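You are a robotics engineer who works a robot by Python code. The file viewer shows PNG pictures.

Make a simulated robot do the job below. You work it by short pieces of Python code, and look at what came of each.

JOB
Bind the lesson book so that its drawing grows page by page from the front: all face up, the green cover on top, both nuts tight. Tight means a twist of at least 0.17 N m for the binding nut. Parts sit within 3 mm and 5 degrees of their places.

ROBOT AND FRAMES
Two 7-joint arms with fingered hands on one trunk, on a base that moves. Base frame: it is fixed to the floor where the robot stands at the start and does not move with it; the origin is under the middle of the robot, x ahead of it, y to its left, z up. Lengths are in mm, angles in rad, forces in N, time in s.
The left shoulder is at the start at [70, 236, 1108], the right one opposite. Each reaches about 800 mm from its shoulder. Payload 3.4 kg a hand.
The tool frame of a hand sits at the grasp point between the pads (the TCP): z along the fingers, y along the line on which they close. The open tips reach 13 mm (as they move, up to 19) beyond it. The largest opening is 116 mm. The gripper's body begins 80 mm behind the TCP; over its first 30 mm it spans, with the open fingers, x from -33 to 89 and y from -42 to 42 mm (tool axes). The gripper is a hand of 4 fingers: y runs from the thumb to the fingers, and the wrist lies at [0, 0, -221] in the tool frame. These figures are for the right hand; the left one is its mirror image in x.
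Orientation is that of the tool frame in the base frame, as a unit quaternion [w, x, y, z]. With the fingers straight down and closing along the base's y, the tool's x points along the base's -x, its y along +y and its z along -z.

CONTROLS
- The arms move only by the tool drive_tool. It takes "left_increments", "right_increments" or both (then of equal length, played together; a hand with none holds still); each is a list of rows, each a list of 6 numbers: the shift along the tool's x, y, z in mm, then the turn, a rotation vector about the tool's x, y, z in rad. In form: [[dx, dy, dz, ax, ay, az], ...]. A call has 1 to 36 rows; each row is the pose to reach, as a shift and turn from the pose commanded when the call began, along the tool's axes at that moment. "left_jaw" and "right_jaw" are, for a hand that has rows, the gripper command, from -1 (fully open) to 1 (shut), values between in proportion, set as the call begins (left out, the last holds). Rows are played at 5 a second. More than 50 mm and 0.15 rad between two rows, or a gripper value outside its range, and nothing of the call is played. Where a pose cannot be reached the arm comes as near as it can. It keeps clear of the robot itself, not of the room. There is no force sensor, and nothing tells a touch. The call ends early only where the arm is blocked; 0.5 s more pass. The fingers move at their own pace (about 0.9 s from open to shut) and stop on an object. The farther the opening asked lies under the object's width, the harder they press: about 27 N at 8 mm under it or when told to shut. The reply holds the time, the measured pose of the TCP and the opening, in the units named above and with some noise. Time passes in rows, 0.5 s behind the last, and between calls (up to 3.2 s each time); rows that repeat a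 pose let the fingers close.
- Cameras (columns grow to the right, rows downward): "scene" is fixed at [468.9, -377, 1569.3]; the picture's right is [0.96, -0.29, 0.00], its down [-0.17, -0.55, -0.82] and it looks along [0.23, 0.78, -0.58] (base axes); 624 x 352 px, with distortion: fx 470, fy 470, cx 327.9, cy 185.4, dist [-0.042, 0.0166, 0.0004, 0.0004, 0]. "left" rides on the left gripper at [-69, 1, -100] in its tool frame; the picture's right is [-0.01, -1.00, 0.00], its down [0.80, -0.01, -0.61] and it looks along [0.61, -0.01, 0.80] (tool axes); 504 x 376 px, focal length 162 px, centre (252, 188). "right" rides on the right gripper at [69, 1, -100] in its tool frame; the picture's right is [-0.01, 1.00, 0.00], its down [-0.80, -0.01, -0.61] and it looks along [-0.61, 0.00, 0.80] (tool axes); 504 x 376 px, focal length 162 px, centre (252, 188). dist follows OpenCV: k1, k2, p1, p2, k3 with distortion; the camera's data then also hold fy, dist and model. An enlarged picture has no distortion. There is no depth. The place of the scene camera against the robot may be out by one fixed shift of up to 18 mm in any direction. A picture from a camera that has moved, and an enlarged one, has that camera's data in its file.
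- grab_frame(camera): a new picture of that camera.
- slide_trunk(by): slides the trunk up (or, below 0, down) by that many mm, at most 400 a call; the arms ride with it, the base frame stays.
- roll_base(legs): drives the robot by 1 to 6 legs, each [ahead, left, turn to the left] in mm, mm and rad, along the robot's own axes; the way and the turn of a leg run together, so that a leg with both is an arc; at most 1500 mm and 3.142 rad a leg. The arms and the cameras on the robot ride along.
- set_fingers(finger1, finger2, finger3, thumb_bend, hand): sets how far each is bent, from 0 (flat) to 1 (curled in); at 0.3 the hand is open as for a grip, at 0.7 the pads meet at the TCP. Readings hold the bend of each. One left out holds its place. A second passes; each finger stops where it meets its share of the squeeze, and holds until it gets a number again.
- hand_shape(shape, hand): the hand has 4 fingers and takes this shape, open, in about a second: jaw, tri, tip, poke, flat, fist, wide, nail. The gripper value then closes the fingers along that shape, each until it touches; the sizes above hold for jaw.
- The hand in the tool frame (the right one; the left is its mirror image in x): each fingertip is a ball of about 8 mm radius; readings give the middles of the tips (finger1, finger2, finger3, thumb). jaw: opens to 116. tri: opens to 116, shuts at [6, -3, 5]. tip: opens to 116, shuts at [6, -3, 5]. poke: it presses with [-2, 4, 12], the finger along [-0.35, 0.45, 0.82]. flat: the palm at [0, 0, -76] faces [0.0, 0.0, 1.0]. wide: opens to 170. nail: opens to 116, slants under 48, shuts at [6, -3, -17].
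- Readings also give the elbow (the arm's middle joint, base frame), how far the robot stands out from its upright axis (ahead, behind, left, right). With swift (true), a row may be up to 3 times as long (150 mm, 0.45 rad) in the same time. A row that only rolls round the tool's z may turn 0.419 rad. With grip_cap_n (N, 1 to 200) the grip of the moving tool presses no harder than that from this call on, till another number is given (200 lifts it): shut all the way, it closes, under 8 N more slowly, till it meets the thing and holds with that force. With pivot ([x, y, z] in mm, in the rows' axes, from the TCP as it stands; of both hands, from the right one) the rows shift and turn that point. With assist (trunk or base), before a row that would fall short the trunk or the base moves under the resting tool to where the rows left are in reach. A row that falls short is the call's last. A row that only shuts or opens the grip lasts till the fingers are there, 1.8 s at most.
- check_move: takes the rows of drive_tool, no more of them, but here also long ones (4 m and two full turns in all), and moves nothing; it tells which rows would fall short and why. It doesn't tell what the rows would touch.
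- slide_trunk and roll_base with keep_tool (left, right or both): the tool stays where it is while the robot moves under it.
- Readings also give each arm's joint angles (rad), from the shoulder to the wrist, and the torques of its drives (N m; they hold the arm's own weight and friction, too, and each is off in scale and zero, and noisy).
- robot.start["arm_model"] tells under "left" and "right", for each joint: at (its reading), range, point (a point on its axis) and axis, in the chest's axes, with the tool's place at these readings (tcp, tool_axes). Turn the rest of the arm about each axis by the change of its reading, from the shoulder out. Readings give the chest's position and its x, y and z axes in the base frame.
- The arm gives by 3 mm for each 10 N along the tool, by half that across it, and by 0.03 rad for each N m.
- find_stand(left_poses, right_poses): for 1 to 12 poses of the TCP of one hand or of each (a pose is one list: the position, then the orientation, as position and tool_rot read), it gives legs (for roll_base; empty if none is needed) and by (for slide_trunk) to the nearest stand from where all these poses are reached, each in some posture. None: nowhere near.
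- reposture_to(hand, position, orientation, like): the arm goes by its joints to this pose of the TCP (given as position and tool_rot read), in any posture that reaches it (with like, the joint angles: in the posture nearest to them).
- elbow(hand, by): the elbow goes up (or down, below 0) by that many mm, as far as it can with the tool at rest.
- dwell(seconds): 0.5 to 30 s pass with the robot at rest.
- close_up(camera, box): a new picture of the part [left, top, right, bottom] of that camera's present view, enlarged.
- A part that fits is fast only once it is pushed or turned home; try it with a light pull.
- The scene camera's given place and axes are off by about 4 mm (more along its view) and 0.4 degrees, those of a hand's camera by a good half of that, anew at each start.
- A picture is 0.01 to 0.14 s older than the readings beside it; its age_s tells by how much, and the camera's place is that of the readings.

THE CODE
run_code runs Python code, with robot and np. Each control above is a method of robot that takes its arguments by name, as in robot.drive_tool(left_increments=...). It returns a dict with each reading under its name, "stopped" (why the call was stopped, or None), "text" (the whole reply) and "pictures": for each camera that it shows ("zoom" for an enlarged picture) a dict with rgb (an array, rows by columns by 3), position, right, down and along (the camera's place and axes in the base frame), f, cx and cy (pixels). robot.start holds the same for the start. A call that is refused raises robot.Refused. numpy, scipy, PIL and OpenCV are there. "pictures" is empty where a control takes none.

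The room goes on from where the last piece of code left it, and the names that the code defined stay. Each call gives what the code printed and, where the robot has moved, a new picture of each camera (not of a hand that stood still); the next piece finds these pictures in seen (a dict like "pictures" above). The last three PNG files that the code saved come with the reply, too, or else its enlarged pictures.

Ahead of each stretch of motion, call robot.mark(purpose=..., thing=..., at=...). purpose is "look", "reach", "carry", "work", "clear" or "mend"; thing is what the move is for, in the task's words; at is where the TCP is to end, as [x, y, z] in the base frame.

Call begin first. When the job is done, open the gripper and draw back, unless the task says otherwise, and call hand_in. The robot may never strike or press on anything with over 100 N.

Request:
begin()

```text
The code runs in /workdir/runs/start0.
time_s: 0.0
left_position: [347.2, 386.7, 1119.3]
left_tool_rot: [-0.001, 0.0, 1.0, 0.0]
left_width: 115.8
left_shape: jaw
left_bend: [0.3, 0.3, 0.3, 0.3]
left_fingertips: [[-19.3, 66.6, 5.0], [19.0, 66.0, 4.4], [19.3, -65.8, 4.0], [-19.4, -66.6, 5.9]]
left_joint angles: [0.222, 2.073, 0.234, 1.871, -0.941, 1.826, -1.183]
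left_joint torques: [4.43, 6.59, 4.58, -2.89, -0.02, -0.01, -0.11]
left_elbow: [68.2, 471.2, 1248.0]
right_position: [515.8, 13.7, 1151.9]
right_tool_rot: [-0.001, 0.0, 1.0, 0.0]
right_width: 116.0
right_shape: jaw
right_bend: [0.3, 0.3, 0.3, 0.3]
right_fingertips: [[19.4, 66.1, 4.7], [-19.4, 66.3, 4.8], [-18.6, -66.3, 4.3], [19.0, -65.9, 4.6]]
right_joint angles: [2.077, -0.18, -1.447, 0.511, -1.333, 2.011, 2.346]
right_joint torques: [12.56, 2.69, 2.45, -0.64, 0.08, -0.02, 0.07]
right_elbow: [299.9, -157.0, 1239.8]
trunk travel left (down, up): [-614.0, 326.0]
robot x, y, heading: [-0.4, 0.0, -0.0]
stands out: [566.0, 263.0, 548.0, 295.0]
chest position: [1.9, 2.4, 1107.6]
chest axes: [[1.0, 0.0, -0.0023], [0.0, 1.0, -0.0017], [0.0023, 0.0017, 1.0]]
at 0 s; pictures: scene, right, left
```

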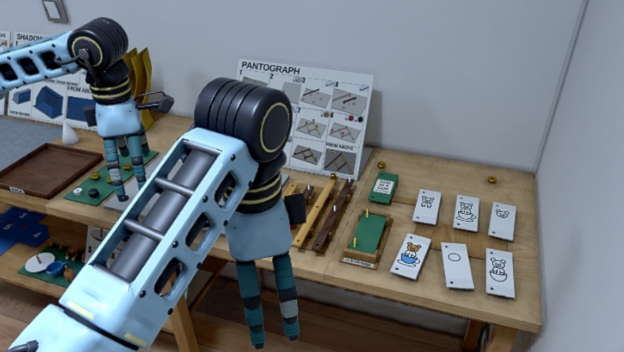

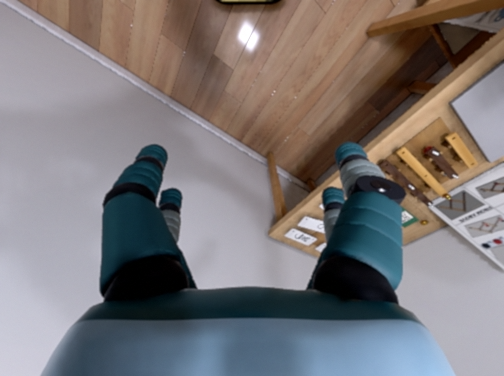

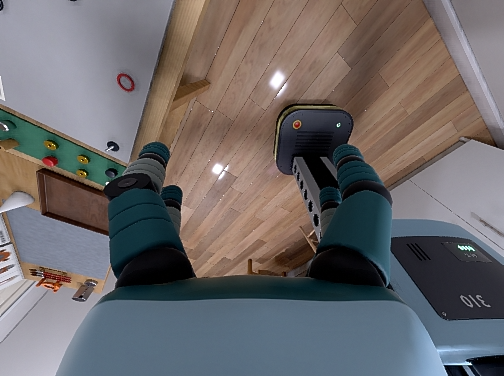

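```python
import pickle
print(robot.start.keys())
for k,v in robot.start['pictures'].items():
    print(k,{a:b for a,b in v.items() if a!='rgb'})
print(robot.start['arm_model'])
from PIL import Image
def cu(cam,box,name):
    r=robot.close_up(camera=cam,box=box)
    p=r['pictures']['zoom']
    Image.fromarray(p['rgb']).save(name+'.png')
    print(name,p['rgb'].shape,{a:b for a,b in p.items() if a!='rgb'})
    return p
z1=cu('scene',[330,150,540,310],'z1')
z2=cu('scene',[335,155,445,285],'z2')
z3=cu('scene',[410,165,530,305],'z3')
```

```text
dict_keys(['stopped', 'text', 'time_s', 'left_position', 'left_tool_rot', 'left_width', 'left_shape', 'left_bend', 'left_fingertips', 'left_joint angles', 'left_joint torques', 'left_elbow', 'right_position', 'right_tool_rot', 'right_width', 'right_shape', 'right_bend', 'right_fingertips', 'right_joint angles', 'right_joint torques', 'right_elbow', 'trunk travel left (down, up)', 'robot x, y, heading', 'stands out', 'chest position', 'chest axes', 'pictures', 'arm_model'])
scene {'position': array([ 468.9, -377. , 1569.3]), 'right': array([ 0.958 , -0.2867,  0.    ]), 'down': array([-0.166 , -0.5548, -0.8153]), 'along': array([ 0.2337,  0.781 , -0.5791]), 'f': 470.0, 'cx': 327.9, 'cy': 185.4, 'fy': 470.0, 'dist': array([-0.042 ,  0.0166,  0.0004,  0.0004,  0.    ]), 'model': 'radial', 'age_s': 0.082}
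right {'position': array([ 445.9,   12.7, 1252.2]), 'right': array([ 0.0091,  1.    , -0.0013]), 'down': array([ 0.7953, -0.0064,  0.6061]), 'along': array([ 0.6061, -0.0066, -0.7953]), 'f': 162.0, 'cx': 252.0, 'cy': 188.0, 'age_s': 0.098}
left {'position': array([ 415.4,  387. , 1218.9]), 'right': array([ 8.7e-03, -1.0e+00,  6.0e-04]), 'down': array([-0.795 , -0.0065,  0.6066]), 'along': array([-0.6066, -0.0057, -0.795 ]), 'f': 162.0, 'cx': 252.0, 'cy': 188.0, 'age_s': 0.095}
{'left': {'at': [0.22078, 2.07415, 0.2337, 1.87064, -0.94073, 1.82631, -1.18368], 'range': [[-1.15192, 2.96706], [-0.40143, 2.56563], [-2.56563, 2.56563], [0.03491, 2.51327], [-2.86234, 2.86234], [-2.00713, 2.00713], [-3.00197, 3.00197]], 'point': [[67.4, 167.4, 0.5], [67.4, 234.3, 0.6], [58.7, 306.1, 39.4], [64.1, 470.4, 141.5], [155.8, 457.9, 182.7], [340.5, 382.4, 235.4], [340.7, 382.5, 180.4]], 'axis': [[0.0, -1.0, -0.0017], [0.9752, -0.0004, 0.2213], [0.1068, -0.8752, -0.4719], [0.4144, 0.4706, -0.779], [-0.895, 0.3659, -0.2551], [0.3775, 0.926, 0.0037], [-0.0037, -0.0025, 1.0]], 'slides': [False, False, False, False, False, False, False], 'tcp': [341.3, 382.9, 14.0], 'tool_axes': [[-1.0, -0.0001, -0.0037], [-0.0001, 1.0, 0.0025], [0.0037, 0.0025, -1.0]]}, 'right': {'at': [2.07677, -0.17959, -1.44635, 0.51103, -1.33343, 2.01027, 2.34625], 'range': [[-1.15192, 2.96706], [-0.40143, 2.56563], [-2.56563, 2.56563], [0.03491, 2.51327], [-2.86234, 2.86234], [-2.00713, 2.00713], [-3.00197, 3.00197]], 'point': [[67.4, -171.0, 0.0], [67.4, -237.9, -0.1], [138.0, -223.3, 39.2], [296.4, -161.3, 131.6], [376.4, -121.8, 179.4], [509.4, 8.7, 268.1], [509.6, 8.9, 213.1]], 'axis': [[0.0, -1.0, -0.0017], [0.4866, 0.0015, -0.8736], [0.8596, 0.1778, 0.4791], [-0.4635, -0.1236, 0.8774], [0.6445, 0.6326, 0.4295], [-0.7001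, 0.714, -0.0012], [0.0041, 0.0024, -1.0]], 'slides': [False, False, False, False, False, False, False], 'tcp': [510.3, 9.3, 46.6], 'tool_axes': [[-1.0, -0.0001, -0.0041], [-0.0001, 1.0, 0.0024], [0.0041, 0.0024, -1.0]]}}
z1 (350, 624, 3) {'position': array([ 468.9, -377. , 1569.3]), 'right': array([ 0.958 , -0.2867,  0.    ]), 'down': array([-0.166 , -0.5548, -0.8153]), 'along': array([ 0.2337,  0.781 , -0.5791]), 'f': 1019.3, 'cx': 77.5, 'cy': 77.4, 'age_s': 0.082}
z2 (350, 624, 3) {'position': array([ 468.9, -377. , 1569.3]), 'right': array([ 0.958 , -0.2867,  0.    ]), 'down': array([-0.166 , -0.5548, -0.8153]), 'along': array([ 0.2337,  0.781 , -0.5791]), 'f': 1262.1, 'cx': 144.6, 'cy': 81.7, 'age_s': 0.082}
z3 (350, 624, 3) {'position': array([ 468.9, -377. , 1569.3]), 'right': array([ 0.958 , -0.2867,  0.    ]), 'down': array([-0.166 , -0.5548, -0.8153]), 'along': array([ 0.2337,  0.781 , -0.5791]), 'f': 1165.6, 'cx': -42.8, 'cy': 50.8, 'age_s': 0.082}
at 0 s; pictures: z1.png, z2.png, z3.png
```

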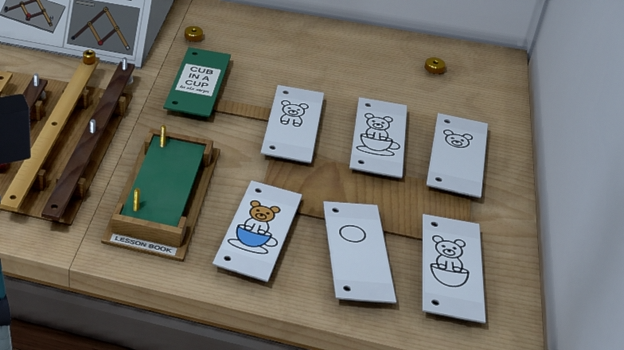

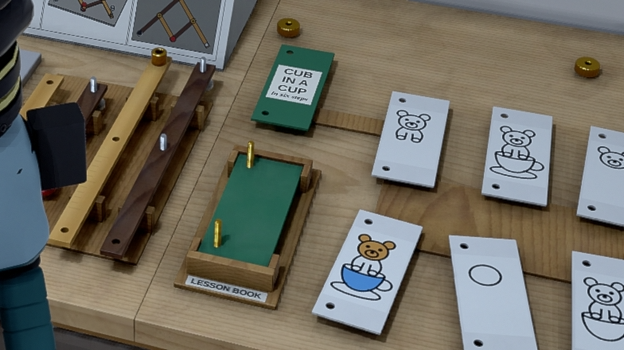

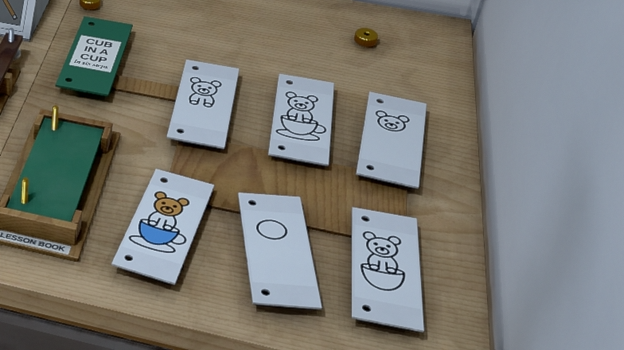

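```python
za=cu('scene',[335,205,400,272],'za')
zb=cu('scene',[360,155,445,228],'zb')
zc=cu('scene',[383,228,485,295],'zc')
```

```text
za (350, 624, 3) {'position': array([ 468.9, -377. , 1569.3]), 'right': array([ 0.958 , -0.2867,  0.    ]), 'down': array([-0.166 , -0.5548, -0.8153]), 'along': array([ 0.2337,  0.781 , -0.5791]), 'f': 2451.2, 'cx': 105.0, 'cy': -102.3, 'age_s': 0.082}
zb (350, 624, 3) {'position': array([ 468.9, -377. , 1569.3]), 'right': array([ 0.958 , -0.2867,  0.    ]), 'down': array([-0.166 , -0.5548, -0.8153]), 'along': array([ 0.2337,  0.781 , -0.5791]), 'f': 2248.9, 'cx': -45.7, 'cy': 145.7, 'age_s': 0.082}
zc (350, 624, 3) {'position': array([ 468.9, -377. , 1569.3]), 'right': array([ 0.958 , -0.2867,  0.    ]), 'down': array([-0.166 , -0.5548, -0.8153]), 'along': array([ 0.2337,  0.781 , -0.5791]), 'f': 2435.5, 'cx': -240.5, 'cy': -221.0, 'age_s': 0.082}
at 0 s; pictures: za.png, zb.png, zc.png
```

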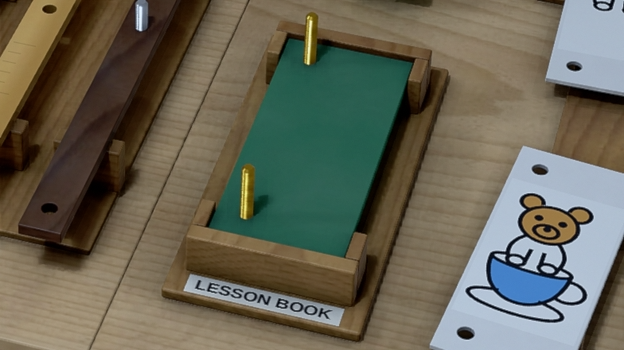

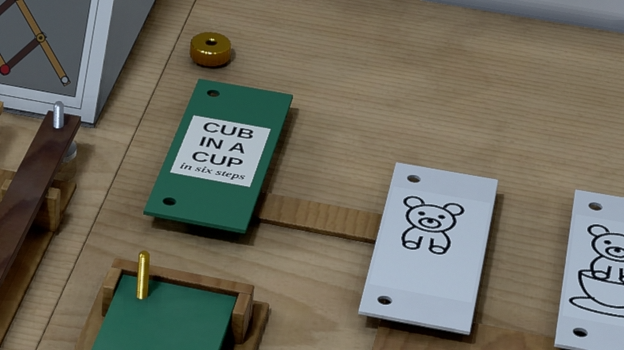

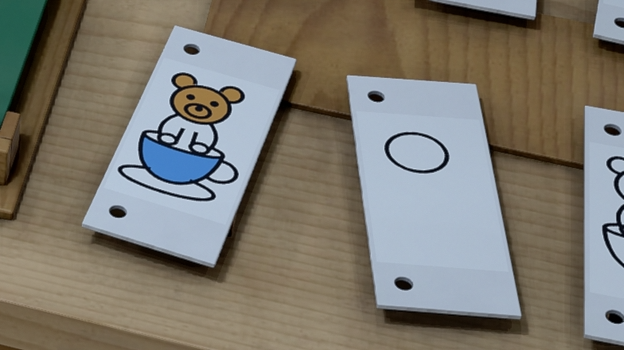

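```python
zd=cu('scene',[435,235,539,300],'zd')
ze=cu('scene',[435,170,539,245],'ze')
zf=cu('scene',[420,160,524,219],'zf')
```

```text
zd (350, 624, 3) {'position': array([ 468.9, -377. , 1569.3]), 'right': array([ 0.958 , -0.2867,  0.    ]), 'down': array([-0.166 , -0.5548, -0.8153]), 'along': array([ 0.2337,  0.781 , -0.5791]), 'f': 2496.1, 'cx': -538.9, 'cy': -264.1, 'age_s': 0.082}
ze (350, 624, 3) {'position': array([ 468.9, -377. , 1569.3]), 'right': array([ 0.958 , -0.2867,  0.    ]), 'down': array([-0.166 , -0.5548, -0.8153]), 'along': array([ 0.2337,  0.781 , -0.5791]), 'f': 2177.0, 'cx': -429.3, 'cy': 71.8, 'age_s': 0.082}
zf (350, 624, 3) {'position': array([ 468.9, -377. , 1569.3]), 'right': array([ 0.958 , -0.2867,  0.    ]), 'down': array([-0.166 , -0.5548, -0.8153]), 'along': array([ 0.2337,  0.781 , -0.5791]), 'f': 2771.9, 'cx': -542.0, 'cy': 151.0, 'age_s': 0.082}
at 0 s; pictures: zd.png, ze.png, zf.png
```

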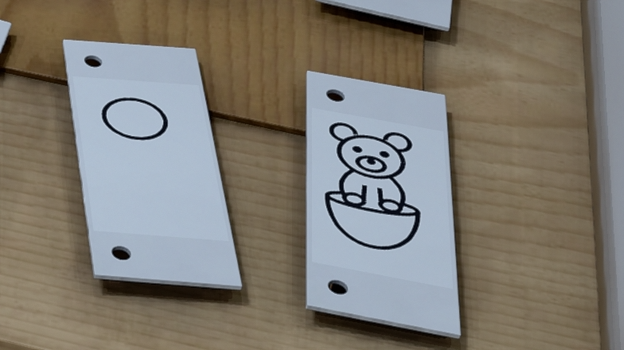

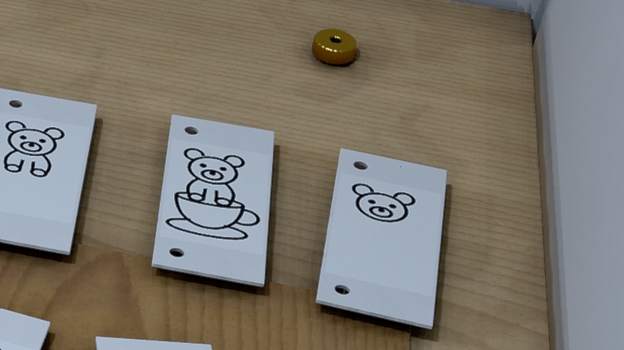

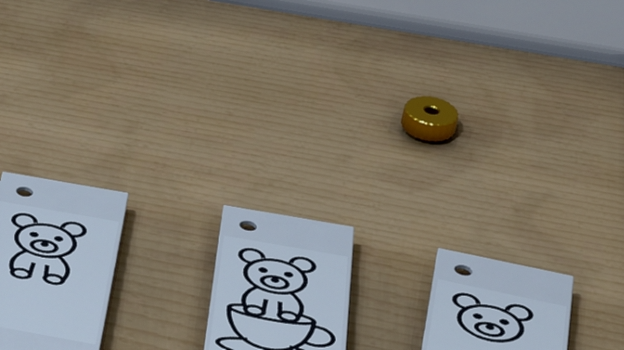

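```python
r1=cu('right',[260,170,440,290],'r1')
r2=cu('right',[262,205,346,268],'r2')
l1=cu('left',[0,60,180,260],'l1')
```

```text
r1 (376, 504, 3) {'position': array([ 445.9,   12.7, 1252.2]), 'right': array([ 0.0091,  1.    , -0.0013]), 'down': array([ 0.7953, -0.0064,  0.6061]), 'along': array([ 0.6061, -0.0066, -0.7953]), 'f': 453.6, 'cx': -22.4, 'cy': 70.4, 'age_s': 0.098}
r2 (376, 504, 3) {'position': array([ 445.9,   12.7, 1252.2]), 'right': array([ 0.0091,  1.    , -0.0013]), 'down': array([ 0.7953, -0.0064,  0.6061]), 'along': array([ 0.6061, -0.0066, -0.7953]), 'f': 966.9, 'cx': -58.3, 'cy': -101.5, 'age_s': 0.098}
l1 (376, 504, 3) {'position': array([ 415.4,  387. , 1218.9]), 'right': array([ 8.7e-03, -1.0e+00,  6.0e-04]), 'down': array([-0.795 , -0.0065,  0.6066]), 'along': array([-0.6066, -0.0057, -0.795 ]), 'f': 304.6, 'cx': 473.8, 'cy': 240.6, 'age_s': 0.095}
at 0 s; pictures: r1.png, r2.png, l1.png
```

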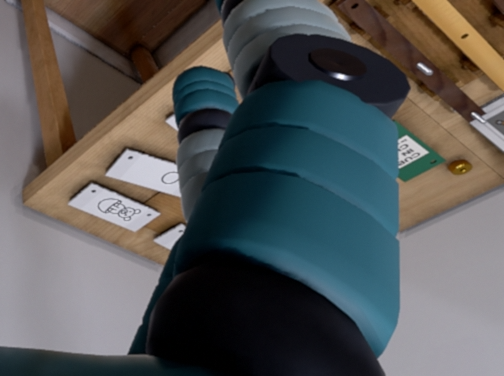

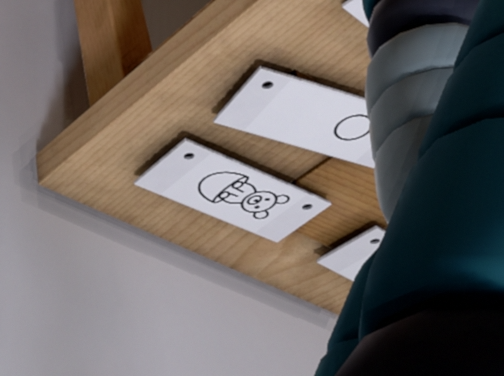

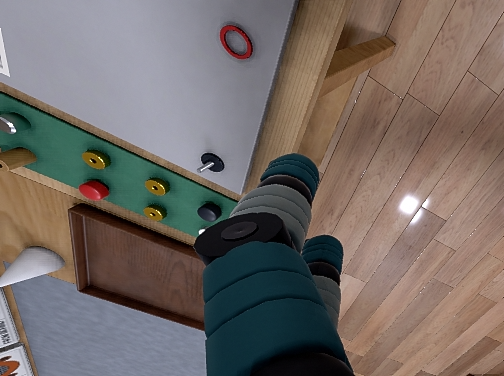

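```python
import cv2
def ray(p,u,v):
    x=(u-p['cx'])/p['f']; y=(v-p['cy'])/p['f']
    if 'dist' in p:
        K=np.array([[p['f'],0,p['cx']],[0,p['f'],p['cy']],[0,0,1]])
        x,y=cv2.undistortPoints(np.array([[[u,v]]],float),K,np.array(p['dist']))[0,0]
    d=np.array(p['along'])+x*np.array(p['right'])+y*np.array(p['down'])
    return np.array(p['position'],float),d/np.linalg.norm(d)
def onz(p,u,v,z):
    o,d=ray(p,u,v); return o+d*(z-o[2])/d[2]
def tri(*obs):
    A=np.zeros((3,3));b=np.zeros(3);R=[]
    for p,u,v in obs:
        o,d=ray(p,u,v);M=np.eye(3)-np.outer(d,d);A+=M;b+=M@o;R.append((o,M))
    X=np.linalg.solve(A,b)
    return X,[round(float(np.linalg.norm(M@(X-o))),1) for o,M in R]
def proj(p,X):
    d=np.array(X,float)-p['position']
    z=d@p['along']
    return np.array([p['cx']+p['f']*(d@p['right'])/z,p['cy']+p['f']*(d@p['down'])/z])
np.set_printoptions(precision=1,suppress=True)
print('bowl hole near',tri((zd,337.5,287),(r2,188.5,156)))
print('bowl hole far',tri((zd,335,95),(r2,307,207)))
print('bowl corner',tri((zd,460,334),(r2,135,184)))
print('bowl corner',tri((zd,445,95),(r2,279,241)))
print('circle hole near',tri((zd,121,253),(r2,267,85)))
print('head hole near',tri((ze,342,289),(r2,374,241)))
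print('nut',tri((zb,211,41),(r1,460,167)))
print('table corner',tri((z1,545,350),(r2,38,182)))
```

```text
bowl hole near (array([997.5, 176.8, 821.8]), [3.9, 3.9])
bowl hole far (array([1056.4,  271.8,  822.8]), [3.7, 3.7])
bowl corner (array([1031.1,  143.5,  820.1]), [4.1, 4.1])
bowl corner (array([1105.9,  262.4,  818.2]), [4.0, 4.0])
circle hole near (array([923.7, 216.8, 822.7]), [4.0, 4.0])
head hole near (array([1100.4,  332.6,  822.9]), [3.2, 3.2])
nut (array([955.8, 697.8, 818.4]), [0.4, 0.4])
table corner (array([1048.9,   83.4,  820. ]), [10.8, 10.8])
at 0 s; pictures: none, as the robot has not moved
```

```python
Z=822
pg={
 'cover':(zb,[(198,79),(292,95),(246,231),(144,211)],[(213,93),(169,201)]),
 'p3':(zb,[(396,162),(497,179),(470,331),(359,311)],[(413,178),(384,300)]),
 'p5':(ze,[(172,115),(274,131),(264,284),(152,264)],[(191,130),(176,252)]),
 'p2':(ze,[(341,149),(447,169),(432,326),(316,300)],[(360,165),(342,289)]),
 'p6':(zc,[(174,26),(296,58),(215,264),(83,224)],[(191,49),(117,212)]),
 'p1':(zd,[(64,40),(195,48),(241,287),(94,275)],[(93,61),(121,253)]),
 'p4':(zd,[(307,71),(445,95),(460,334),(306,305)],[(335,95),(337.5,287)]),
}
P0={}
for k,(p,c,h) in pg.items():
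    C=np.array([onz(p,*q,Z) for q in c]);H=np.array([onz(p,*q,Z) for q in h])
    d=H[0]-H[1]
    ctr=C.mean(0)
    up=(C[0]+C[1]-C[2]-C[3]);up/=np.linalg.norm(up); rt=np.array([up[1],-up[0],0])
    print(k,'ctr',ctr,'sides',np.array([np.linalg.norm(C[i]-C[(i+1)%4]) for i in range(4)]),'holes',np.linalg.norm(d).round(1),'ang',np.degrees(np.arctan2(d[1],d[0])).round(1),np.degrees(np.arctan2(up[1],up[0])).round(1),[(round((x-ctr)@rt,1),round((x-ctr)@up,1)) for x in H])
    P0[k]=(ctr,np.arctan2(up[1],up[0]))
for z in (815,822,830,835):
    B=[onz(za,*q,z) for q in [(310,63),(246,217)]]
    print(z,B,np.linalg.norm(B[0]-B[1]),np.degrees(np.arctan2(*(B[0]-B[1])[1::-1])))
    print([onz(za,*q,z) for q in [(288,39),(414,63),(345,258),(208,228)]])
print('nuts',onz(zb,211,41,818),onz(zf,431,109,818))
S=robot.start['pictures']['scene']
for q in [(541,326),(330,276),(535,172),(50,210),(384,148)]: print(q,onz(S,*q,808))
```

```text
cover ctr [914.9 582.  822. ] sides [ 56.8 138.4  57.2 137.5] holes 112.4 ang 55.5 55.9 [(np.float64(-16.7), np.float64(57.0)), (np.float64(-17.5), np.float64(-55.4))]
p3 ctr [991.6 470.4 822. ] sides [ 56.6 138.1  57.  138.5] holes 113.0 ang 56.3 56.5 [(np.float64(-17.0), np.float64(56.4)), (np.float64(-17.3), np.float64(-56.6))]
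p5 ctr [1076.1  417.4  822. ] sides [ 56.9 138.6  57.2 138. ] holes 112.7 ang 56.3 56.4 [(np.float64(-17.0), np.float64(57.0)), (np.float64(-17.2), np.float64(-55.8))]
p2 ctr [1146.2  362.9  822. ] sides [ 56.9 139.2  57.1 137.7] holes 112.5 ang 52.3 52.1 [(np.float64(-17.1), np.float64(56.6)), (np.float64(-16.8), np.float64(-55.8))]
p6 ctr [875.  315.7 822. ] sides [ 57.  138.7  56.9 137.9] holes 113.1 ang 49.2 49.4 [(np.float64(-17.0), np.float64(56.3)), (np.float64(-17.4), np.float64(-56.8))]
p1 ctr [958.3 258.1 822. ] sides [ 56.8 139.2  57.  138.2] holes 112.8 ang 67.3 67.1 [(np.float64(-17.0), np.float64(56.5)), (np.float64(-16.6), np.float64(-56.3))]
p4 ctr [1038.2  210.9  822. ] sides [ 57.2 137.7  57.4 138.1] holes 112.8 ang 57.9 57.8 [(np.float64(-17.0), np.float64(56.4)), (np.float64(-16.7), np.float64(-56.4))]
815 [array([828.9, 479. , 815. ]), array([763. , 384.9, 815. ])] 114.899987796966 54.99106970560163
[array([825.1, 499.6, 815. ]), array([877.3, 464.6, 815. ]), array([796. , 347.6, 815. ]), array([744.3, 383. , 815. ])]
822 [array([825.6, 471.1, 822. ]), array([760.3, 377.9, 822. ])] 113.83370128685223 54.99106970560155
[array([821.8, 491.5, 822. ]), array([873.5, 456.8, 822. ]), array([793. , 340.8, 822. ]), array([741.8, 376. , 822. ])]
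830 [array([821.7, 462. , 830. ]), array([757.1, 369.8, 830. ])] 112.61508813243665 54.99106970560166
[array([818. , 482.2, 830. ]), array([869.1, 447.8, 830. ]), array([789.5, 333.1, 830. ]), array([738.9, 367.9, 830. ])]
835 [array([819.4, 456.3, 835. ]), array([755.2, 364.7, 835. ])] 111.85345491092684 54.991069705601625
[array([815.6, 476.4, 835. ]), array([866.4, 442.3, 835. ]), array([787.3, 328.3, 835. ]), array([737. , 362.9, 835. ])]
nuts [955.9 697.7 818. ] [1227.8  536.1  818. ]
(541, 326) [1042.9   67.5  808. ]
(330, 276) [681.8 318.3 808. ]
(535, 172) [1378.2  540.7  808. ]
(50, 210) [ 41.4 752.9 808. ]
(384, 148) [1003.9  794.1  808. ]
at 0 s; pictures: none, as the robot has not moved
```

```python
l2=cu('left',[230,80,430,280],'l2')
r3=cu('right',[200,0,504,260],'r3')
s2=cu('scene',[130,230,560,352],'s2')
```

```text
l2 (376, 504, 3) {'position': array([ 415.4,  387. , 1218.9]), 'right': array([ 0., -1.,  0.]), 'down': array([-0.8, -0. ,  0.6]), 'along': array([-0.6, -0. , -0.8]), 'f': 304.6, 'cx': 105.4, 'cy': 203.0, 'age_s': 0.095}
r3 (376, 504, 3) {'position': array([ 445.9,   12.7, 1252.2]), 'right': array([ 0.,  1., -0.]), 'down': array([ 0.8, -0. ,  0.6]), 'along': array([ 0.6, -0. , -0.8]), 'f': 234.3, 'cx': 139.6, 'cy': 271.9, 'age_s': 0.098}
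s2 (350, 624, 3) {'position': array([ 468.9, -377. , 1569.3]), 'right': array([ 1. , -0.3,  0. ]), 'down': array([-0.2, -0.6, -0.8]), 'along': array([ 0.2,  0.8, -0.6]), 'f': 673.8, 'cx': 287.0, 'cy': 77.9, 'age_s': 0.082}
at 0 s; pictures: l2.png, r3.png, s2.png
```

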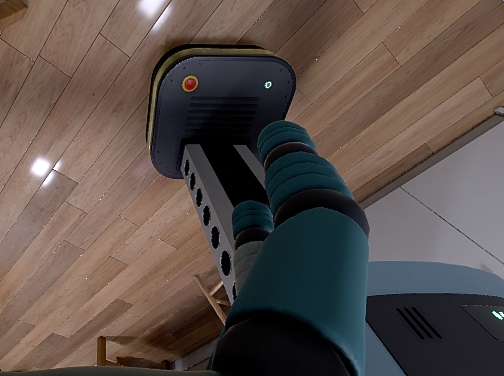

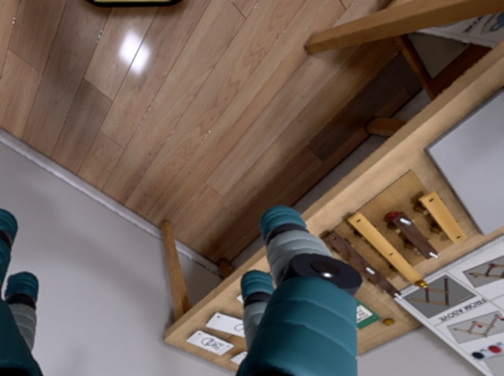

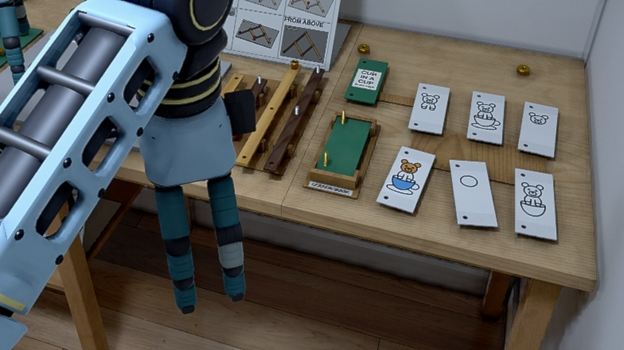

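```python
TH=np.radians(55.1)
V=np.array([np.cos(TH),np.sin(TH),0]);U=np.array([np.sin(TH),-np.cos(TH),0]);O=np.array([1043,67.5,0.])
def T(X): X=np.array(X,float)-O; return np.array([X@U,X@V,X[2]])
def W(u,v,z): return O+u*U+v*V+np.array([0,0,z])
print('left leg foot',T(onz(r3,308,50,0)),T(onz(r3,312,35,0)),'right leg foot',T(onz(r3,166,224,0)),'back legs',T(onz(r3,370,128,0)),T(onz(r3,222,262,0)))
print('wall floor',T(onz(r3,0,128,0)),T(onz(r3,160,228,0)))
for z in (100,150,200):
    print(z,'base',[onz(l2,*q,z) for q in [(165,50),(265,47),(296,85),(147,120),(160,175),(185,145),(235,143)]])
print('base front from right cam',onz(r3,130,6,60),onz(r3,90,2,60),onz(r3,180,1,60))
for k in P0: print(k,T(P0[k][0]),np.degrees(P0[k][1]-TH).round(1))
from scipy.spatial.transform import Rotation as Rot
def Rdown(yaw):  # yaw of the 'ahead' direction (tool -x)
    a=np.array([np.cos(yaw),np.sin(yaw),0]);l=np.array([-np.sin(yaw),np.cos(yaw),0])
    return np.stack([-a,l,[0,0,-1]],1)
def quat(R): q=Rot.from_matrix(R).as_quat(); return [q[3],q[0],q[1],q[2]]
def q2R(q): return Rot.from_quat([q[1],q[2],q[3],q[0]]).as_matrix()
poses=[list(P0[k][0])+quat(Rdown(P0[k][1])) for k in P0]+[[803,406,835]+quat(Rdown(TH)),[956,698,820]+quat(Rdown(TH)),[1228,536,820]+quat(Rdown(TH))]
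r=robot.find_stand(right_poses=[[float(x) for x in p] for p in poses]);print(r)
```

```text
left leg foot [-939.2   78.2    0. ] [-971.9   52.3    0. ] right leg foot [-45.5  79.8   0. ] back legs [-948.2  552.7    0. ] [-39.8 547.4   0. ]
wall floor [   7.9 -844.4    0. ] [-5.4 66.6  0. ]
100 base [array([206.2, 185.4, 100. ]), array([ 218.1, -145.8,  100. ]), array([  96.8, -296.5,  100. ]), array([-37.6, 223.3, 100. ]), array([-284.3,  144.5,  100. ]), array([-141.3,   60.3,  100. ]), array([-130.8, -139.1,  100. ])]
150 base [array([215.6, 194.4, 150. ]), array([ 226.9, -122. ,  150. ]), array([ 111. , -265.9,  150. ]), array([-17.4, 230.6, 150. ]), array([-253. ,  155.3,  150. ]), array([-116.4,   74.9,  150. ]), array([-106.4, -115.6,  150. ])]
200 base [array([224.9, 203.4, 200. ]), array([235.8, -98.2, 200. ]), array([ 125.3, -235.4,  200. ]), array([  2.9, 237.9, 200. ]), array([-221.8,  166.2,  200. ]), array([-91.6,  89.5, 200. ]), array([-82. , -92.1, 200. ])]
base front from right cam [207.3 -19.7  60. ] [ 196.8 -155.7   60. ] [197.4 150.7  60. ]
cover [-399.4  348.7  822. ] 0.8
p3 [-272.6  301.   822. ] 1.4
p5 [-173.   305.9  822. ] 1.3
p2 [-84.4 301.3 822. ] -3.0
p6 [-279.8  107.4  822. ] -5.7
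p1 [-178.5  107.8  822. ] 12.0
p4 [-86.  114.9 822. ] 2.7
{'stopped': None, 'text': 'legs: [[675.0, 375.0, 0.0], [0.0, 0.0, 1.047]]\nby: 200.0', 'legs': [[675.0, 375.0, 0.0], [0.0, 0.0, 1.047]], 'by': 200.0, 'pictures': {}}
at 0 s; pictures: scene
```

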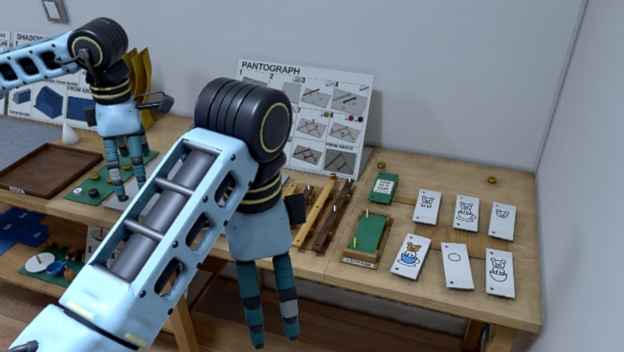

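```python
AM=robot.start['arm_model']
def fk(q,side='right',full=False):
    m=AM[side];Rm=np.eye(3);t=np.zeros(3);pts=[]
    for i in range(7):
        p=np.array(m['point'][i]);a=np.array(m['axis'][i]);a=a/np.linalg.norm(a)
        pts.append(Rm@p+t)
        Ri=Rot.from_rotvec(a*(q[i]-m['at'][i])).as_matrix()
        t=t+Rm@(p-Ri@p);Rm=Rm@Ri
    pos=Rm@np.array(m['tcp'])+t;Rt=Rm@np.array(m['tool_axes']).T
    return (pos,Rt,pts) if full else (pos,Rt)
from scipy.optimize import least_squares
rng=np.array(AM['right']['range'])
def ik(pos,R,q0,w=0.5):
    def f(q):
        p,Rt=fk(q)
        return np.r_[p-pos,300*Rot.from_matrix(Rt@R.T).as_rotvec(),w*(q-q0)]
    s=least_squares(f,np.clip(q0,rng[:,0]+.06,rng[:,1]-.06),bounds=(rng[:,0]+.05,rng[:,1]-.05))
    return s.x,np.linalg.norm(s.fun[:6])
np.set_printoptions(precision=2,suppress=True)
tg={k:(P0[k][0]+[0,0,12],P0[k][1]) for k in P0}
tg['book']=(np.array([803,406,840.]),TH);tg['bookhi']=(np.array([803,406,900.]),TH)
tg['n1']=(np.array([956,698,825.]),TH);tg['n2']=(np.array([1228,536,825.]),TH)
def test(u,v,hd,zc):
    b=W(u,v,zc);Rb=Rot.from_euler('z',hd).as_matrix()
    print('stand',u,v,np.degrees(hd).round(0),zc)
    q0=np.array([0.6,0.7,-0.2,1.5,0,1.5,0.])
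    for k,(p,yaw) in tg.items():
        best=None
        for q0 in ([1.0,0.8,-0.5,1.3,0.3,1.6,0.5],[2.0,0.2,-1.4,1.0,-1.3,1.8,2.0],[0.5,1.6,0.2,1.5,-1,1.8,-0.5]):
            q,e=ik(Rb.T@(p-b),Rb.T@Rdown(yaw),np.array(q0))
            el=T(Rb@fk(q,full=True)[2][3]+b)
            print('  ',k,round(e,1),q,'elbow',el.round(0))
test(-500,-100,TH,1250)
```

```text
stand -500 -100 55.0 1250
   cover 0.0 [ 0.95  0.51 -1.38  1.57 -2.11  1.45  2.6 ] elbow [-154.  176. 1107.]
   cover 0.0 [ 1.3   0.5  -1.83  1.57 -1.83  1.19  2.71] elbow [-156.  210. 1175.]
   cover 0.0 [ 0.43  0.2  -0.65  1.57 -2.72  1.8   2.21] elbow [-224.  103. 1013.]
   p3 0.0 [ 0.64  0.92 -1.09  1.88 -2.16  1.45  2.42] elbow [ -60.   90. 1109.]
   p3 0.0 [ 1.31  0.95 -1.89  1.88 -1.91  1.13  2.58] elbow [ -55.  139. 1195.]
   p3 0.0 [ 0.16  0.53 -0.42  1.88 -2.58  1.78  2.08] elbow [-134.   33. 1016.]
   p5 0.0 [ 0.59  1.14 -1.03  1.82 -2.02  1.31  2.17] elbow [ -24.   56. 1145.]
   p5 0.0 [ 1.35  1.17 -1.93  1.82 -1.82  1.06  2.27] elbow [ -20.   93. 1211.]
   p5 0.0 [ 0.1   0.76 -0.28  1.82 -2.39  1.66  1.92] elbow [ -80.   16. 1049.]
   p2 0.0 [ 0.57  1.3  -1.02  1.7  -1.87  1.19  2.01] elbow [  -5.   33. 1176.]
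   p2 0.0 [ 1.36  1.32 -1.94  1.7  -1.71  1.01  2.05] elbow [  -4.   58. 1220.]
   p2 0.0 [ 0.03  0.93 -0.17  1.7  -2.22  1.53  1.83] elbow [ -45.    0. 1084.]
   p6 6.7 [-0.31  1.06 -0.59  2.46 -2.59  1.49  2.69] elbow [ -32.  -56. 1101.]
   p6 6.7 [ 0.39  1.26 -1.32  2.46 -2.48  1.31  2.95] elbow [ -10.   15. 1151.]
   p6 6.7 [-0.61  0.63 -0.26  2.46 -2.81  1.68  2.3 ] elbow [-108. -138. 1048.]
   p1 0.0 [ 0.4   1.67 -1.35  2.44 -2.34  0.94  2.41] elbow [  13.  -26. 1251.]
   p1 0.0 [ 1.25  1.69 -2.17  2.44 -2.34  1.    2.34] elbow [  12.  -46. 1237.]
   p1 0.0 [-0.06  1.69 -0.91  2.44 -2.34  0.9   2.45] elbow [  12.  -14. 1260.]
   p4 0.0 [ 0.57  1.84 -1.51  2.25 -2.05  0.74  2.16] elbow [   9.  -56. 1289.]
   p4 0.0 [ 1.3   1.9  -2.12  2.25 -2.08  0.91  2.03] elbow [   5.  -99. 1252.]
   p4 0.0 [ 0.22  1.86 -1.21  2.25 -2.05  0.66  2.23] elbow [   8.  -35. 1304.]
   book 0.0 [ 0.34  0.73 -1.2   2.31 -2.56  1.7   2.9 ] elbow [ -99.   52. 1045.]
   book 0.0 [ 0.43  0.76 -1.28  2.31 -2.52  1.67  2.95] elbow [ -95.   67. 1055.]
   book 0.0 [-0.04  0.54 -0.84  2.31 -2.81  1.85  2.59] elbow [-140.  -23. 1004.]
   bookhi 0.0 [ 0.4   0.71 -1.11  2.45 -2.44  1.89  2.95] elbow [-104.   66. 1048.]
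   bookhi 0.0 [ 0.4   0.71 -1.11  2.45 -2.44  1.89  2.95] elbow [-104.   66. 1048.]
   bookhi 0.0 [ 0.26  0.65 -0.99  2.45 -2.53  1.96  2.86] elbow [-117.   43. 1029.]
   n1 0.0 [ 1.32  0.   -1.99  0.64 -1.38  1.13  2.22] elbow [-288.  230. 1172.]
   n1 0.0 [ 1.25  0.03 -1.76  0.64 -1.61  1.2   2.22] elbow [-283.  226. 1158.]
   n1 0.0 [ 0.95 -0.06 -0.84  0.64 -2.52  1.45  2.09] elbow [-299.  200. 1107.]
   n2 0.0 [ 1.25  0.39 -1.9   0.27 -1.21  1.16  1.43] elbow [-183.  214. 1157.]
   n2 0.0 [ 1.2   0.4  -1.61  0.27 -1.48  1.2   1.44] elbow [-182.  213. 1155.]
   n2 0.0 [ 1.1   0.36 -0.81  0.28 -2.24  1.29  1.41] elbow [-185.  211. 1147.]
at 0 s; pictures: none, as the robot has not moved
```

```python
tgt=W(-600,-215,0);th=TH
A=np.array([[np.sin(th),-(1-np.cos(th))],[1-np.cos(th),np.sin(th)]])/th
al=np.linalg.solve(A,tgt[:2]);print(tgt,al)
robot.mark(purpose='reach',thing='coloured page (last page)',at=[875,316,900])
r=robot.slide_trunk(by=130);print(r['stopped'])
r=robot.roll_base(legs=[[float(al[0]),float(al[1]),float(th)]]);print(r['text'])
last=r
```

```text
[427.9  234.45   0.  ] [507.14  10.35]
None
time_s: 6.2
left_position: [307.5, 739.4, 1247.5]
left_tool_rot: [-0.001, -0.462, 0.887, -0.002]
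left_width: 115.8
left_shape: jaw
left_bend: [0.3, 0.3, 0.3, 0.3]
left_fingertips: [[-19.3, 66.6, 5.0], [19.0, 66.0, 4.4], [19.3, -65.8, 4.0], [-19.4, -66.6, 5.9]]
left_joint angles: [0.218, 2.073, 0.236, 1.869, -0.939, 1.829, -1.183]
left_joint torques: [4.59, 6.48, 4.36, -2.67, -0.07, 0.08, -0.09]
left_elbow: [74.4, 560.8, 1377.8]
right_position: [710.0, 664.4, 1281.2]
right_tool_rot: [-0.002, -0.462, 0.887, -0.002]
right_width: 116.0
right_shape: jaw
right_bend: [0.3, 0.3, 0.3, 0.3]
right_fingertips: [[19.4, 66.1, 4.7], [-19.4, 66.3, 4.8], [-18.6, -66.3, 4.3], [19.0, -65.9, 4.6]]
right_joint angles: [2.077, -0.185, -1.443, 0.501, -1.339, 2.014, 2.342]
right_joint torques: [13.0, 2.94, 2.57, -0.55, 0.12, 0.12, 0.05]
right_elbow: [729.1, 388.1, 1366.1]
trunk travel left (down, up): [-744.0, 196.0]
robot x, y, heading: [420.4, 230.5, 0.96]
stands out: [568.0, 263.0, 549.0, 295.0]
chest position: [425.6, 237.9, 1237.6]
chest axes: [[0.5723, 0.82, -0.0032], [-0.82, 0.5723, -0.0017], [0.0004, 0.0036, 1.0]]
at 6 s; pictures: scene, right, left
```

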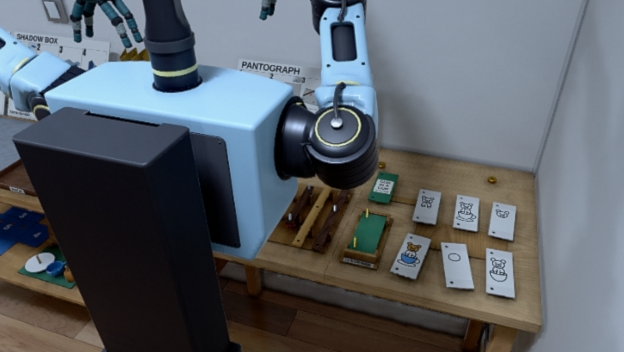

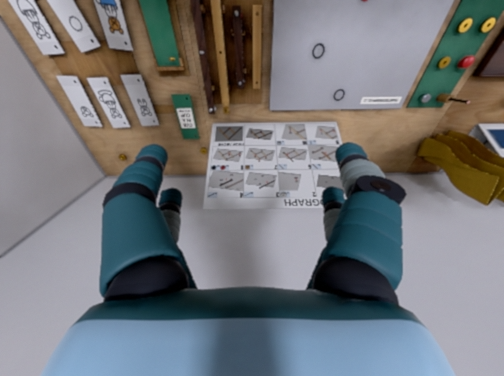

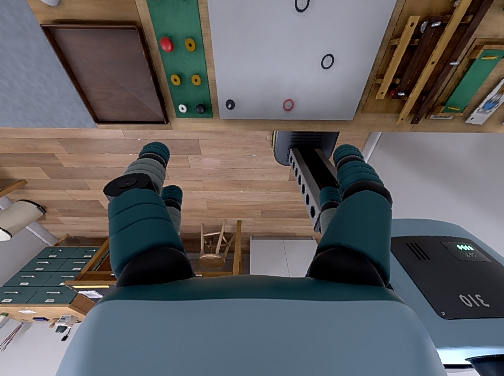

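```python
def cu(cam,box,name,verbose=False):
    r=robot.close_up(camera=cam,box=[int(b) for b in box])
    p=r['pictures']['zoom']
    if name: Image.fromarray(p['rgb']).save(name+'.png')
    if verbose: print(name,p['rgb'].shape,{a:b for a,b in p.items() if a!='rgb'},r.keys())
    return p
ra=cu('right',[90,0,202,84],'ra',True)
rb=cu('right',[100,70,212,170],'rb',True)
la=cu('left',[410,35,504,135],'la',True)
g=robot.grab_frame(camera='right');print(g.keys(),g['text'])
```

```text
ra (376, 504, 3) {'position': array([ 668.7,  608.7, 1382.5]), 'right': array([-0.81,  0.58, -0.  ]), 'down': array([0.46, 0.65, 0.6 ]), 'along': array([ 0.35,  0.49, -0.8 ]), 'f': 725.2, 'cx': 726.5, 'cy': 841.5, 'age_s': 0.092} dict_keys(['stopped', 'text', '4.48 times; it has an f, cx and cy of its own', 'pictures'])
rb (376, 504, 3) {'position': array([ 668.7,  608.7, 1382.5]), 'right': array([-0.81,  0.58, -0.  ]), 'down': array([0.46, 0.65, 0.6 ]), 'along': array([ 0.35,  0.49, -0.8 ]), 'f': 609.2, 'cx': 613.0, 'cy': 443.7, 'age_s': 0.092} dict_keys(['stopped', 'text', '3.76 times; it has an f, cx and cy of its own', 'pictures'])
la (376, 504, 3) {'position': array([ 346. ,  797. , 1349.3]), 'right': array([ 0.82, -0.57, -0.  ]), 'down': array([-0.45, -0.65,  0.61]), 'along': array([-0.34, -0.5 , -0.79]), 'f': 609.2, 'cx': -443.5, 'cy': 575.3, 'age_s': 0.089} dict_keys(['stopped', 'text', '3.76 times; it has an f, cx and cy of its own', 'pictures'])
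dict_keys(['stopped', 'text', 'taken', 'pictures']) taken
at 6 s; pictures: ra.png, rb.png, la.png
```

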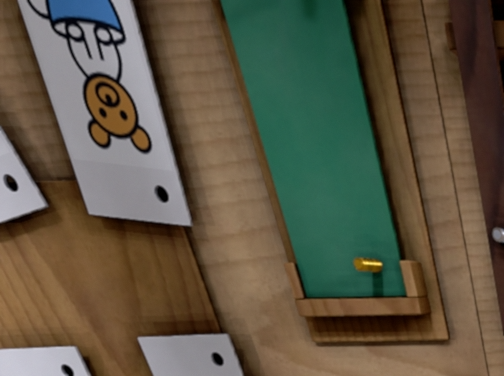

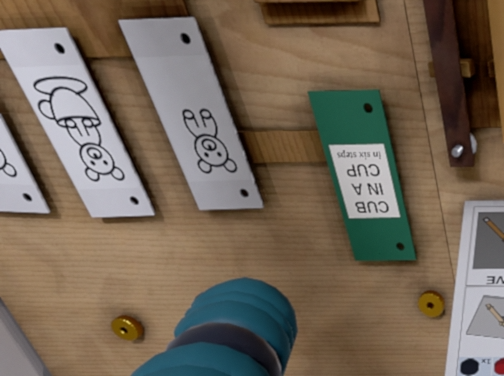

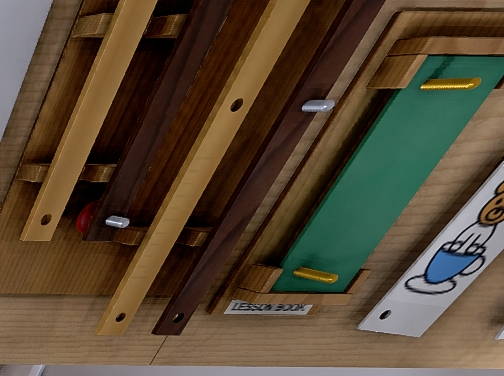

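```python
# correspondences: scene obs, hand obs
cor={
 'p6 far hole':[(zc,191,49),(ra,162,193.5)],
 'p6 near hole':[(zc,117,212),(r1,0,0),(la,385,314)],
 'p3 near hole':[(zb,384,300),(rb,185,38)],
 'p3 far hole':[(zb,413,178),(rb,244,193)],
 'p5 near':[(ze,176,252),(rb,59.5,48)],
 'p5 far':[(ze,191,130),(rb,134,200)],
 'cov near':[(zb,169,201),(rb,368,107.5)],
 'cov far':[(zb,213,93),(rb,400.5,245.5)],
 'far post base':[(za,310,62),(ra,378,265),(la,424,86)],
 'far post top':[(za,312,14),(ra,357,263),(la,480,83)],
 'near post base':[(za,246,216),(la,297,273)],
 'near post top':[(za,248,166),(la,337,279)],
 'n1':[(zb,211,41),(rb,430,306),(r1,460,167)],
 'n2':[(zf,431,109),(rb,123,329)],
 'bowl near':[(zd,337.5,287),(r2,188.5,156)],
 'bowl far':[(zd,335,95),(r2,307,207)],
}
cor['p6 near hole'].pop(1)
def sh(p,s): q=dict(p);q['position']=p['position']+s;return q
def res(s):
    out=[]
    for k,ob in cor.items():
        ob=[(sh(ob[0][0],s),)+ob[0][1:]]+ob[1:]
        X,_=tri(*ob)
        for p,u,v in ob:
            o,d=ray(p,u,v);out+=list((np.eye(3)-np.outer(d,d))@(X-o))
    return np.r_[out,0.05*s]
s=least_squares(res,np.zeros(3)).x;print('shift',s)
for k,ob in cor.items():
    ob=[(sh(ob[0][0],s),)+ob[0][1:]]+ob[1:]
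    X,e=tri(*ob);print(k,X,T(X),e)
print(tri((ra,378,265),(la,424,86)),tri((ra,357,263),(la,480,83)))
```

```text
shift [7.89 4.28 2.25]
p6 far hole [910.59 380.47 817.51] [-287.66  180.93  817.51] [0.1, 0.1]
p6 near hole [836.36 295.38 815.78] [-299.86   68.67  815.78] [0.3, 0.3]
p3 near hole [958.59 444.69 817.36] [-285.04  261.06  817.36] [0.3, 0.3]
p3 far hole [1022.31  540.22  816.89] [-287.43  375.86  816.89] [0.4, 0.4]
p5 near [1044.29  391.67  817.56] [-184.41  266.61  817.56] [0.3, 0.3]
p5 far [1107.69  486.82  817.13] [-186.86  380.91  817.13] [0.3, 0.3]
cov near [880.78 558.78 817.28] [-414.13  310.11  817.28] [0.2, 0.2]
cov far [945.36 653.31 816.42] [-415.25  424.59  816.42] [0.4, 0.4]
far post base [833.28 476.17 823.97] [-405.82  215.19  823.97] [0.5, 0.4, 0.2]
far post top [833.43 476.15 853.95] [-405.69  215.25  853.95] [0.4, 0.6, 0.8]
near post base [767.87 382.26 824.46] [-405.73  100.74  824.46] [0.4, 0.4]
near post top [768.62 383.33 853.48] [-405.73  102.04  853.48] [0.2, 0.2]
n1 [968.99 714.09 810.11] [-430.65  487.96  810.11] [1.5, 1.1, 2.0]
n2 [1242.48  548.24  813.94] [-111.45  508.41  813.94] [0.3, 0.3]
bowl near [1006.37  181.22  818.41] [-95.11  72.32 818.41] [0.4, 0.4]
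bowl far [1067.14  278.04  818.15] [-100.66  186.48  818.15] [0.6, 0.6]
(array([832.88, 476.3 , 824.15]), [0.2, 0.2]) (array([833.11, 476.51, 854.84]), [0.7, 0.7])
at 6 s; pictures: none, as the robot has not moved
```

```python
SH=s.copy()
PG={}
for k,(p,c,h) in pg.items():
    p2=sh(p,SH)
    C=np.array([onz(p2,*q,817.3) for q in c]);H=np.array([onz(p2,*q,817.3) for q in h])
    up=(C[0]+C[1]-C[2]-C[3]);PG[k]=(C.mean(0),np.arctan2(up[1],up[0]))
    print(k,PG[k][0],np.degrees(PG[k][1]).round(1),np.linalg.norm(H[0]-H[1]).round(1),np.linalg.norm(C[0]-C[1]).round(1))
from scipy.spatial.transform import Slerp
def pose(r=None):
    r=r or last
    return np.array(r['right_position'],float),q2R(r['right_tool_rot'])
def yaw_of(R): return np.arctan2(-R[1,0],-R[0,0])
def mkrows(wps,R1=None,step=36,rstep=0.12,blend=40,nmin=3,rot_span=(0,1),start=None,ease=3):
    p0,R0=start or pose()
    pts=[p0]+[np.array(w,float) for w in wps]
    dense=[pts[0]]
    for i in range(1,len(pts)-1):
        a,b,c=pts[i-1:i+2];la_=np.linalg.norm(b-a);lc=np.linalg.norm(c-b)
        r1_=min(blend,la_*(0.5 if i>1 else 0.8));r2_=min(blend,lc*(0.5 if i<len(pts)-2 else 0.8))
        A=b+(a-b)*r1_/max(la_,1e-9);C=b+(c-b)*r2_/max(lc,1e-9)
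        for t in np.linspace(0,1,15): dense.append((1-t)**2*A+2*t*(1-t)*b+t*t*C)
    dense.append(pts[-1]);dense=np.array(dense)
    sl=np.r_[0,np.cumsum(np.linalg.norm(np.diff(dense,axis=0),axis=1))]+np.arange(len(dense))*1e-9;L=sl[-1]
    rv=np.zeros(3) if R1 is None else Rot.from_matrix(R0.T@R1).as_rotvec()
    ang=np.linalg.norm(rv)/(rot_span[1]-rot_span[0])
    for n in range(nmin,37):
        w=np.array([min(1,(i+1)/(ease+0.5),(n-i)/(ease+1.)) for i in range(n)]);w=w/w.sum()
        if w.max()*L<=step and w.max()*ang<=rstep: break
    f=np.cumsum(w);rows=[]
    for x in f:
        p=np.array([np.interp(x*L,sl,dense[:,j]) for j in range(3)])
        g=np.clip((x-rot_span[0])/(rot_span[1]-rot_span[0]),0,1)
        rows.append([float(v) for v in np.r_[R0.T@(p-p0),rv*g]])
    return rows
def show(r=None):
    r=r or last;p,R=pose(r)
    print('t',r['time_s'],'stop',r['stopped'],'pos',p,'T',T(p),'yaw',np.degrees(yaw_of(R)).round(2),'tilt',np.round(R[:2,2]@np.array([U[:2],V[:2]]).T*1000,1),'w',r['right_width'])
    print('   q',r['right_joint angles'],'tq',r['right_joint torques'],'elbowT',T(r['right_elbow']).round(0),'tips',r['right_fingertips'])
def drive(rows,**kw):
    global last
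    r=robot.drive_tool(right_increments=rows,**kw);last=r;show(r);return r
def jaw(wd): return float(1-wd/58.)
c,yw=PG['p6']
goal=np.r_[c[:2],885]
rows=mkrows([goal+[0,0,50],goal],Rdown(yw),step=42,blend=120)
print(len(rows),robot.check_move(right_increments=rows)['text'])
```

```text
cover [926.95 595.19 817.3 ] 55.9 113.4 57.4
p3 [1004.39  482.54  817.3 ] 56.5 114.1 57.1
p5 [1089.68  429.07  817.3 ] 56.4 113.8 57.4
p2 [1160.38  374.06  817.3 ] 52.1 113.5 57.4
p6 [886.62 326.37 817.3 ] 49.4 114.1 57.6
p1 [970.73 268.27 817.3 ] 67.1 113.8 57.3
p4 [1051.42  220.67  817.3 ] 57.8 113.9 57.7
17 every row is in reach
right fingertips at the last pose, as now bent (base frame): [[825.0, 353.0, 880.0], [850.0, 382.0, 880.0], [950.0, 296.0, 880.0], [926.0, 267.0, 879.0]]
at 6 s; pictures: scene
```

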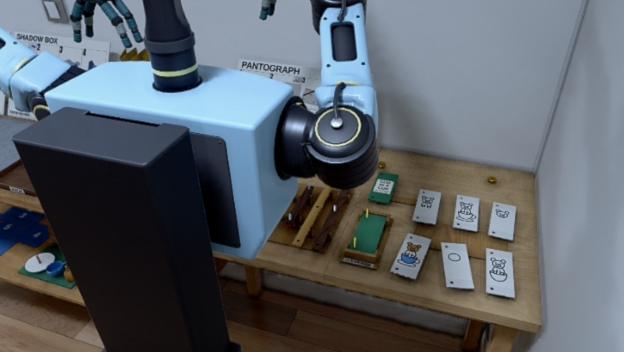

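```python
goal=np.r_[c[:2],870]
rows=mkrows([goal+[0,0,50],goal],Rdown(yw),step=42,blend=120)
robot.mark(purpose='reach',thing='coloured page (last page)',at=[float(c[0]),float(c[1]),827])
r=drive(rows,right_jaw=jaw(76))
```

```text
t 10.2 stop None pos [888.5 324.4 869.6] T [-273.7  122.3  869.6] yaw 49.54 tilt [3.  5.2] w 75.6
   q [1.555, 1.449, -2.075, 2.182, -1.897, 1.15, 2.471] tq [5.43, 0.03, 4.62, 0.98, 0.0, 0.03, 0.04] elbowT [ -96.  -93. 1220.] tips [[19.7, 46.2, 5.2], [-19.0, 45.8, 4.9], [-19.2, -45.7, 4.4], [19.0, -46.3, 4.1]]
at 10 s; pictures: scene, right
```

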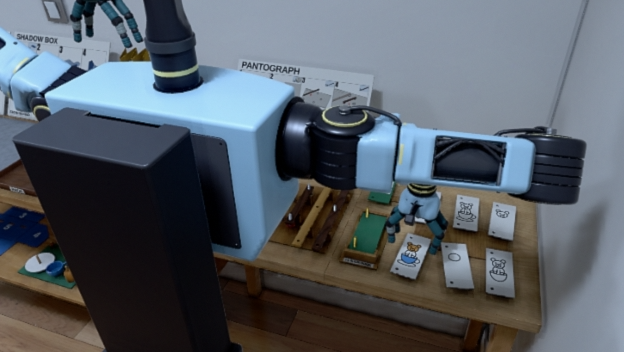

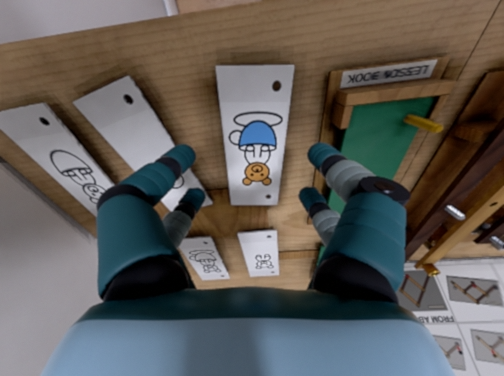

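```python
def cam_now(cam='right'):
    return robot.grab_frame(camera=cam)['pictures'][cam]
def zoom_at(cam,X,full,half=42,name=None):
    u,v=proj(full,X);hw=half;hh=half*(376/504 if cam!='scene' else 352/624)
    Wd,Ht=(504,376) if cam!='scene' else (624,352)
    u=np.clip(u,hw,Wd-hw);v=np.clip(v,hh,Ht-hh)
    return cu(cam,[round(u-hw),round(v-hh),round(u+hw),round(v+hh)],name)
def rect(p,c,z,half=15,sc=12,yaw=None):
    yaw=TH if yaw is None else yaw
    v=np.array([np.cos(yaw),np.sin(yaw),0]);u=np.array([v[1],-v[0],0])
    hx,hy=(half,half) if np.isscalar(half) else half
    gx,gy=np.meshgrid((np.arange(int(2*hx*sc))+.5)/sc-hx,hy-(np.arange(int(2*hy*sc))+.5)/sc)
    X=np.array([c[0],c[1],z])+gx[...,None]*u+gy[...,None]*v-p['position']
    d=X@p['along'];mx=p['cx']+p['f']*(X@p['right'])/d;my=p['cy']+p['f']*(X@p['down'])/d
    im=cv2.remap(np.ascontiguousarray(p['rgb']),(mx-0.5).astype(np.float32),(my-0.5).astype(np.float32),cv2.INTER_CUBIC)
    back=lambda x,y: np.array([c[0],c[1],z])+((x+.5)/sc-hx)*u+(hy-(y+.5)/sc)*v
    return im,back
def holes_of(c,yw,z=None):
    v=np.array([np.cos(yw),np.sin(yw),0]);u=np.array([v[1],-v[0],0]);c=np.array(c,float)
    return [c-17.2*u-57*v,c-17.2*u+57*v]
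full=cam_now();print({a:b for a,b in full.items() if a!='rgb'})
ims=[];zz=[]
for h in holes_of(*PG['p6']):
    z=zoom_at('right',h,full);zz.append(z);ims.append(rect(z,h,817.3,half=16,yaw=PG['p6'][1])[0])
    print(z['position'],z['along'])
Image.fromarray(np.hstack(ims)).save('a.png')
Image.fromarray(np.hstack([z['rgb'] for z in zz])).save('b.png')
zp=cu('right',[150,55,365,215],'c')
```

```text
{'position': array([842.6, 271.9, 969.4]), 'right': array([-0.75,  0.66, -0.  ]), 'down': array([0.52, 0.6 , 0.61]), 'along': array([ 0.4 ,  0.46, -0.79]), 'f': 162.0, 'cx': 252.0, 'cy': 188.0, 'age_s': 0.082}
[842.6 271.9 969.4] [ 0.4   0.46 -0.79]
[842.6 271.9 969.4] [ 0.4   0.46 -0.79]
at 10 s; pictures: a.png, b.png, c.png
```

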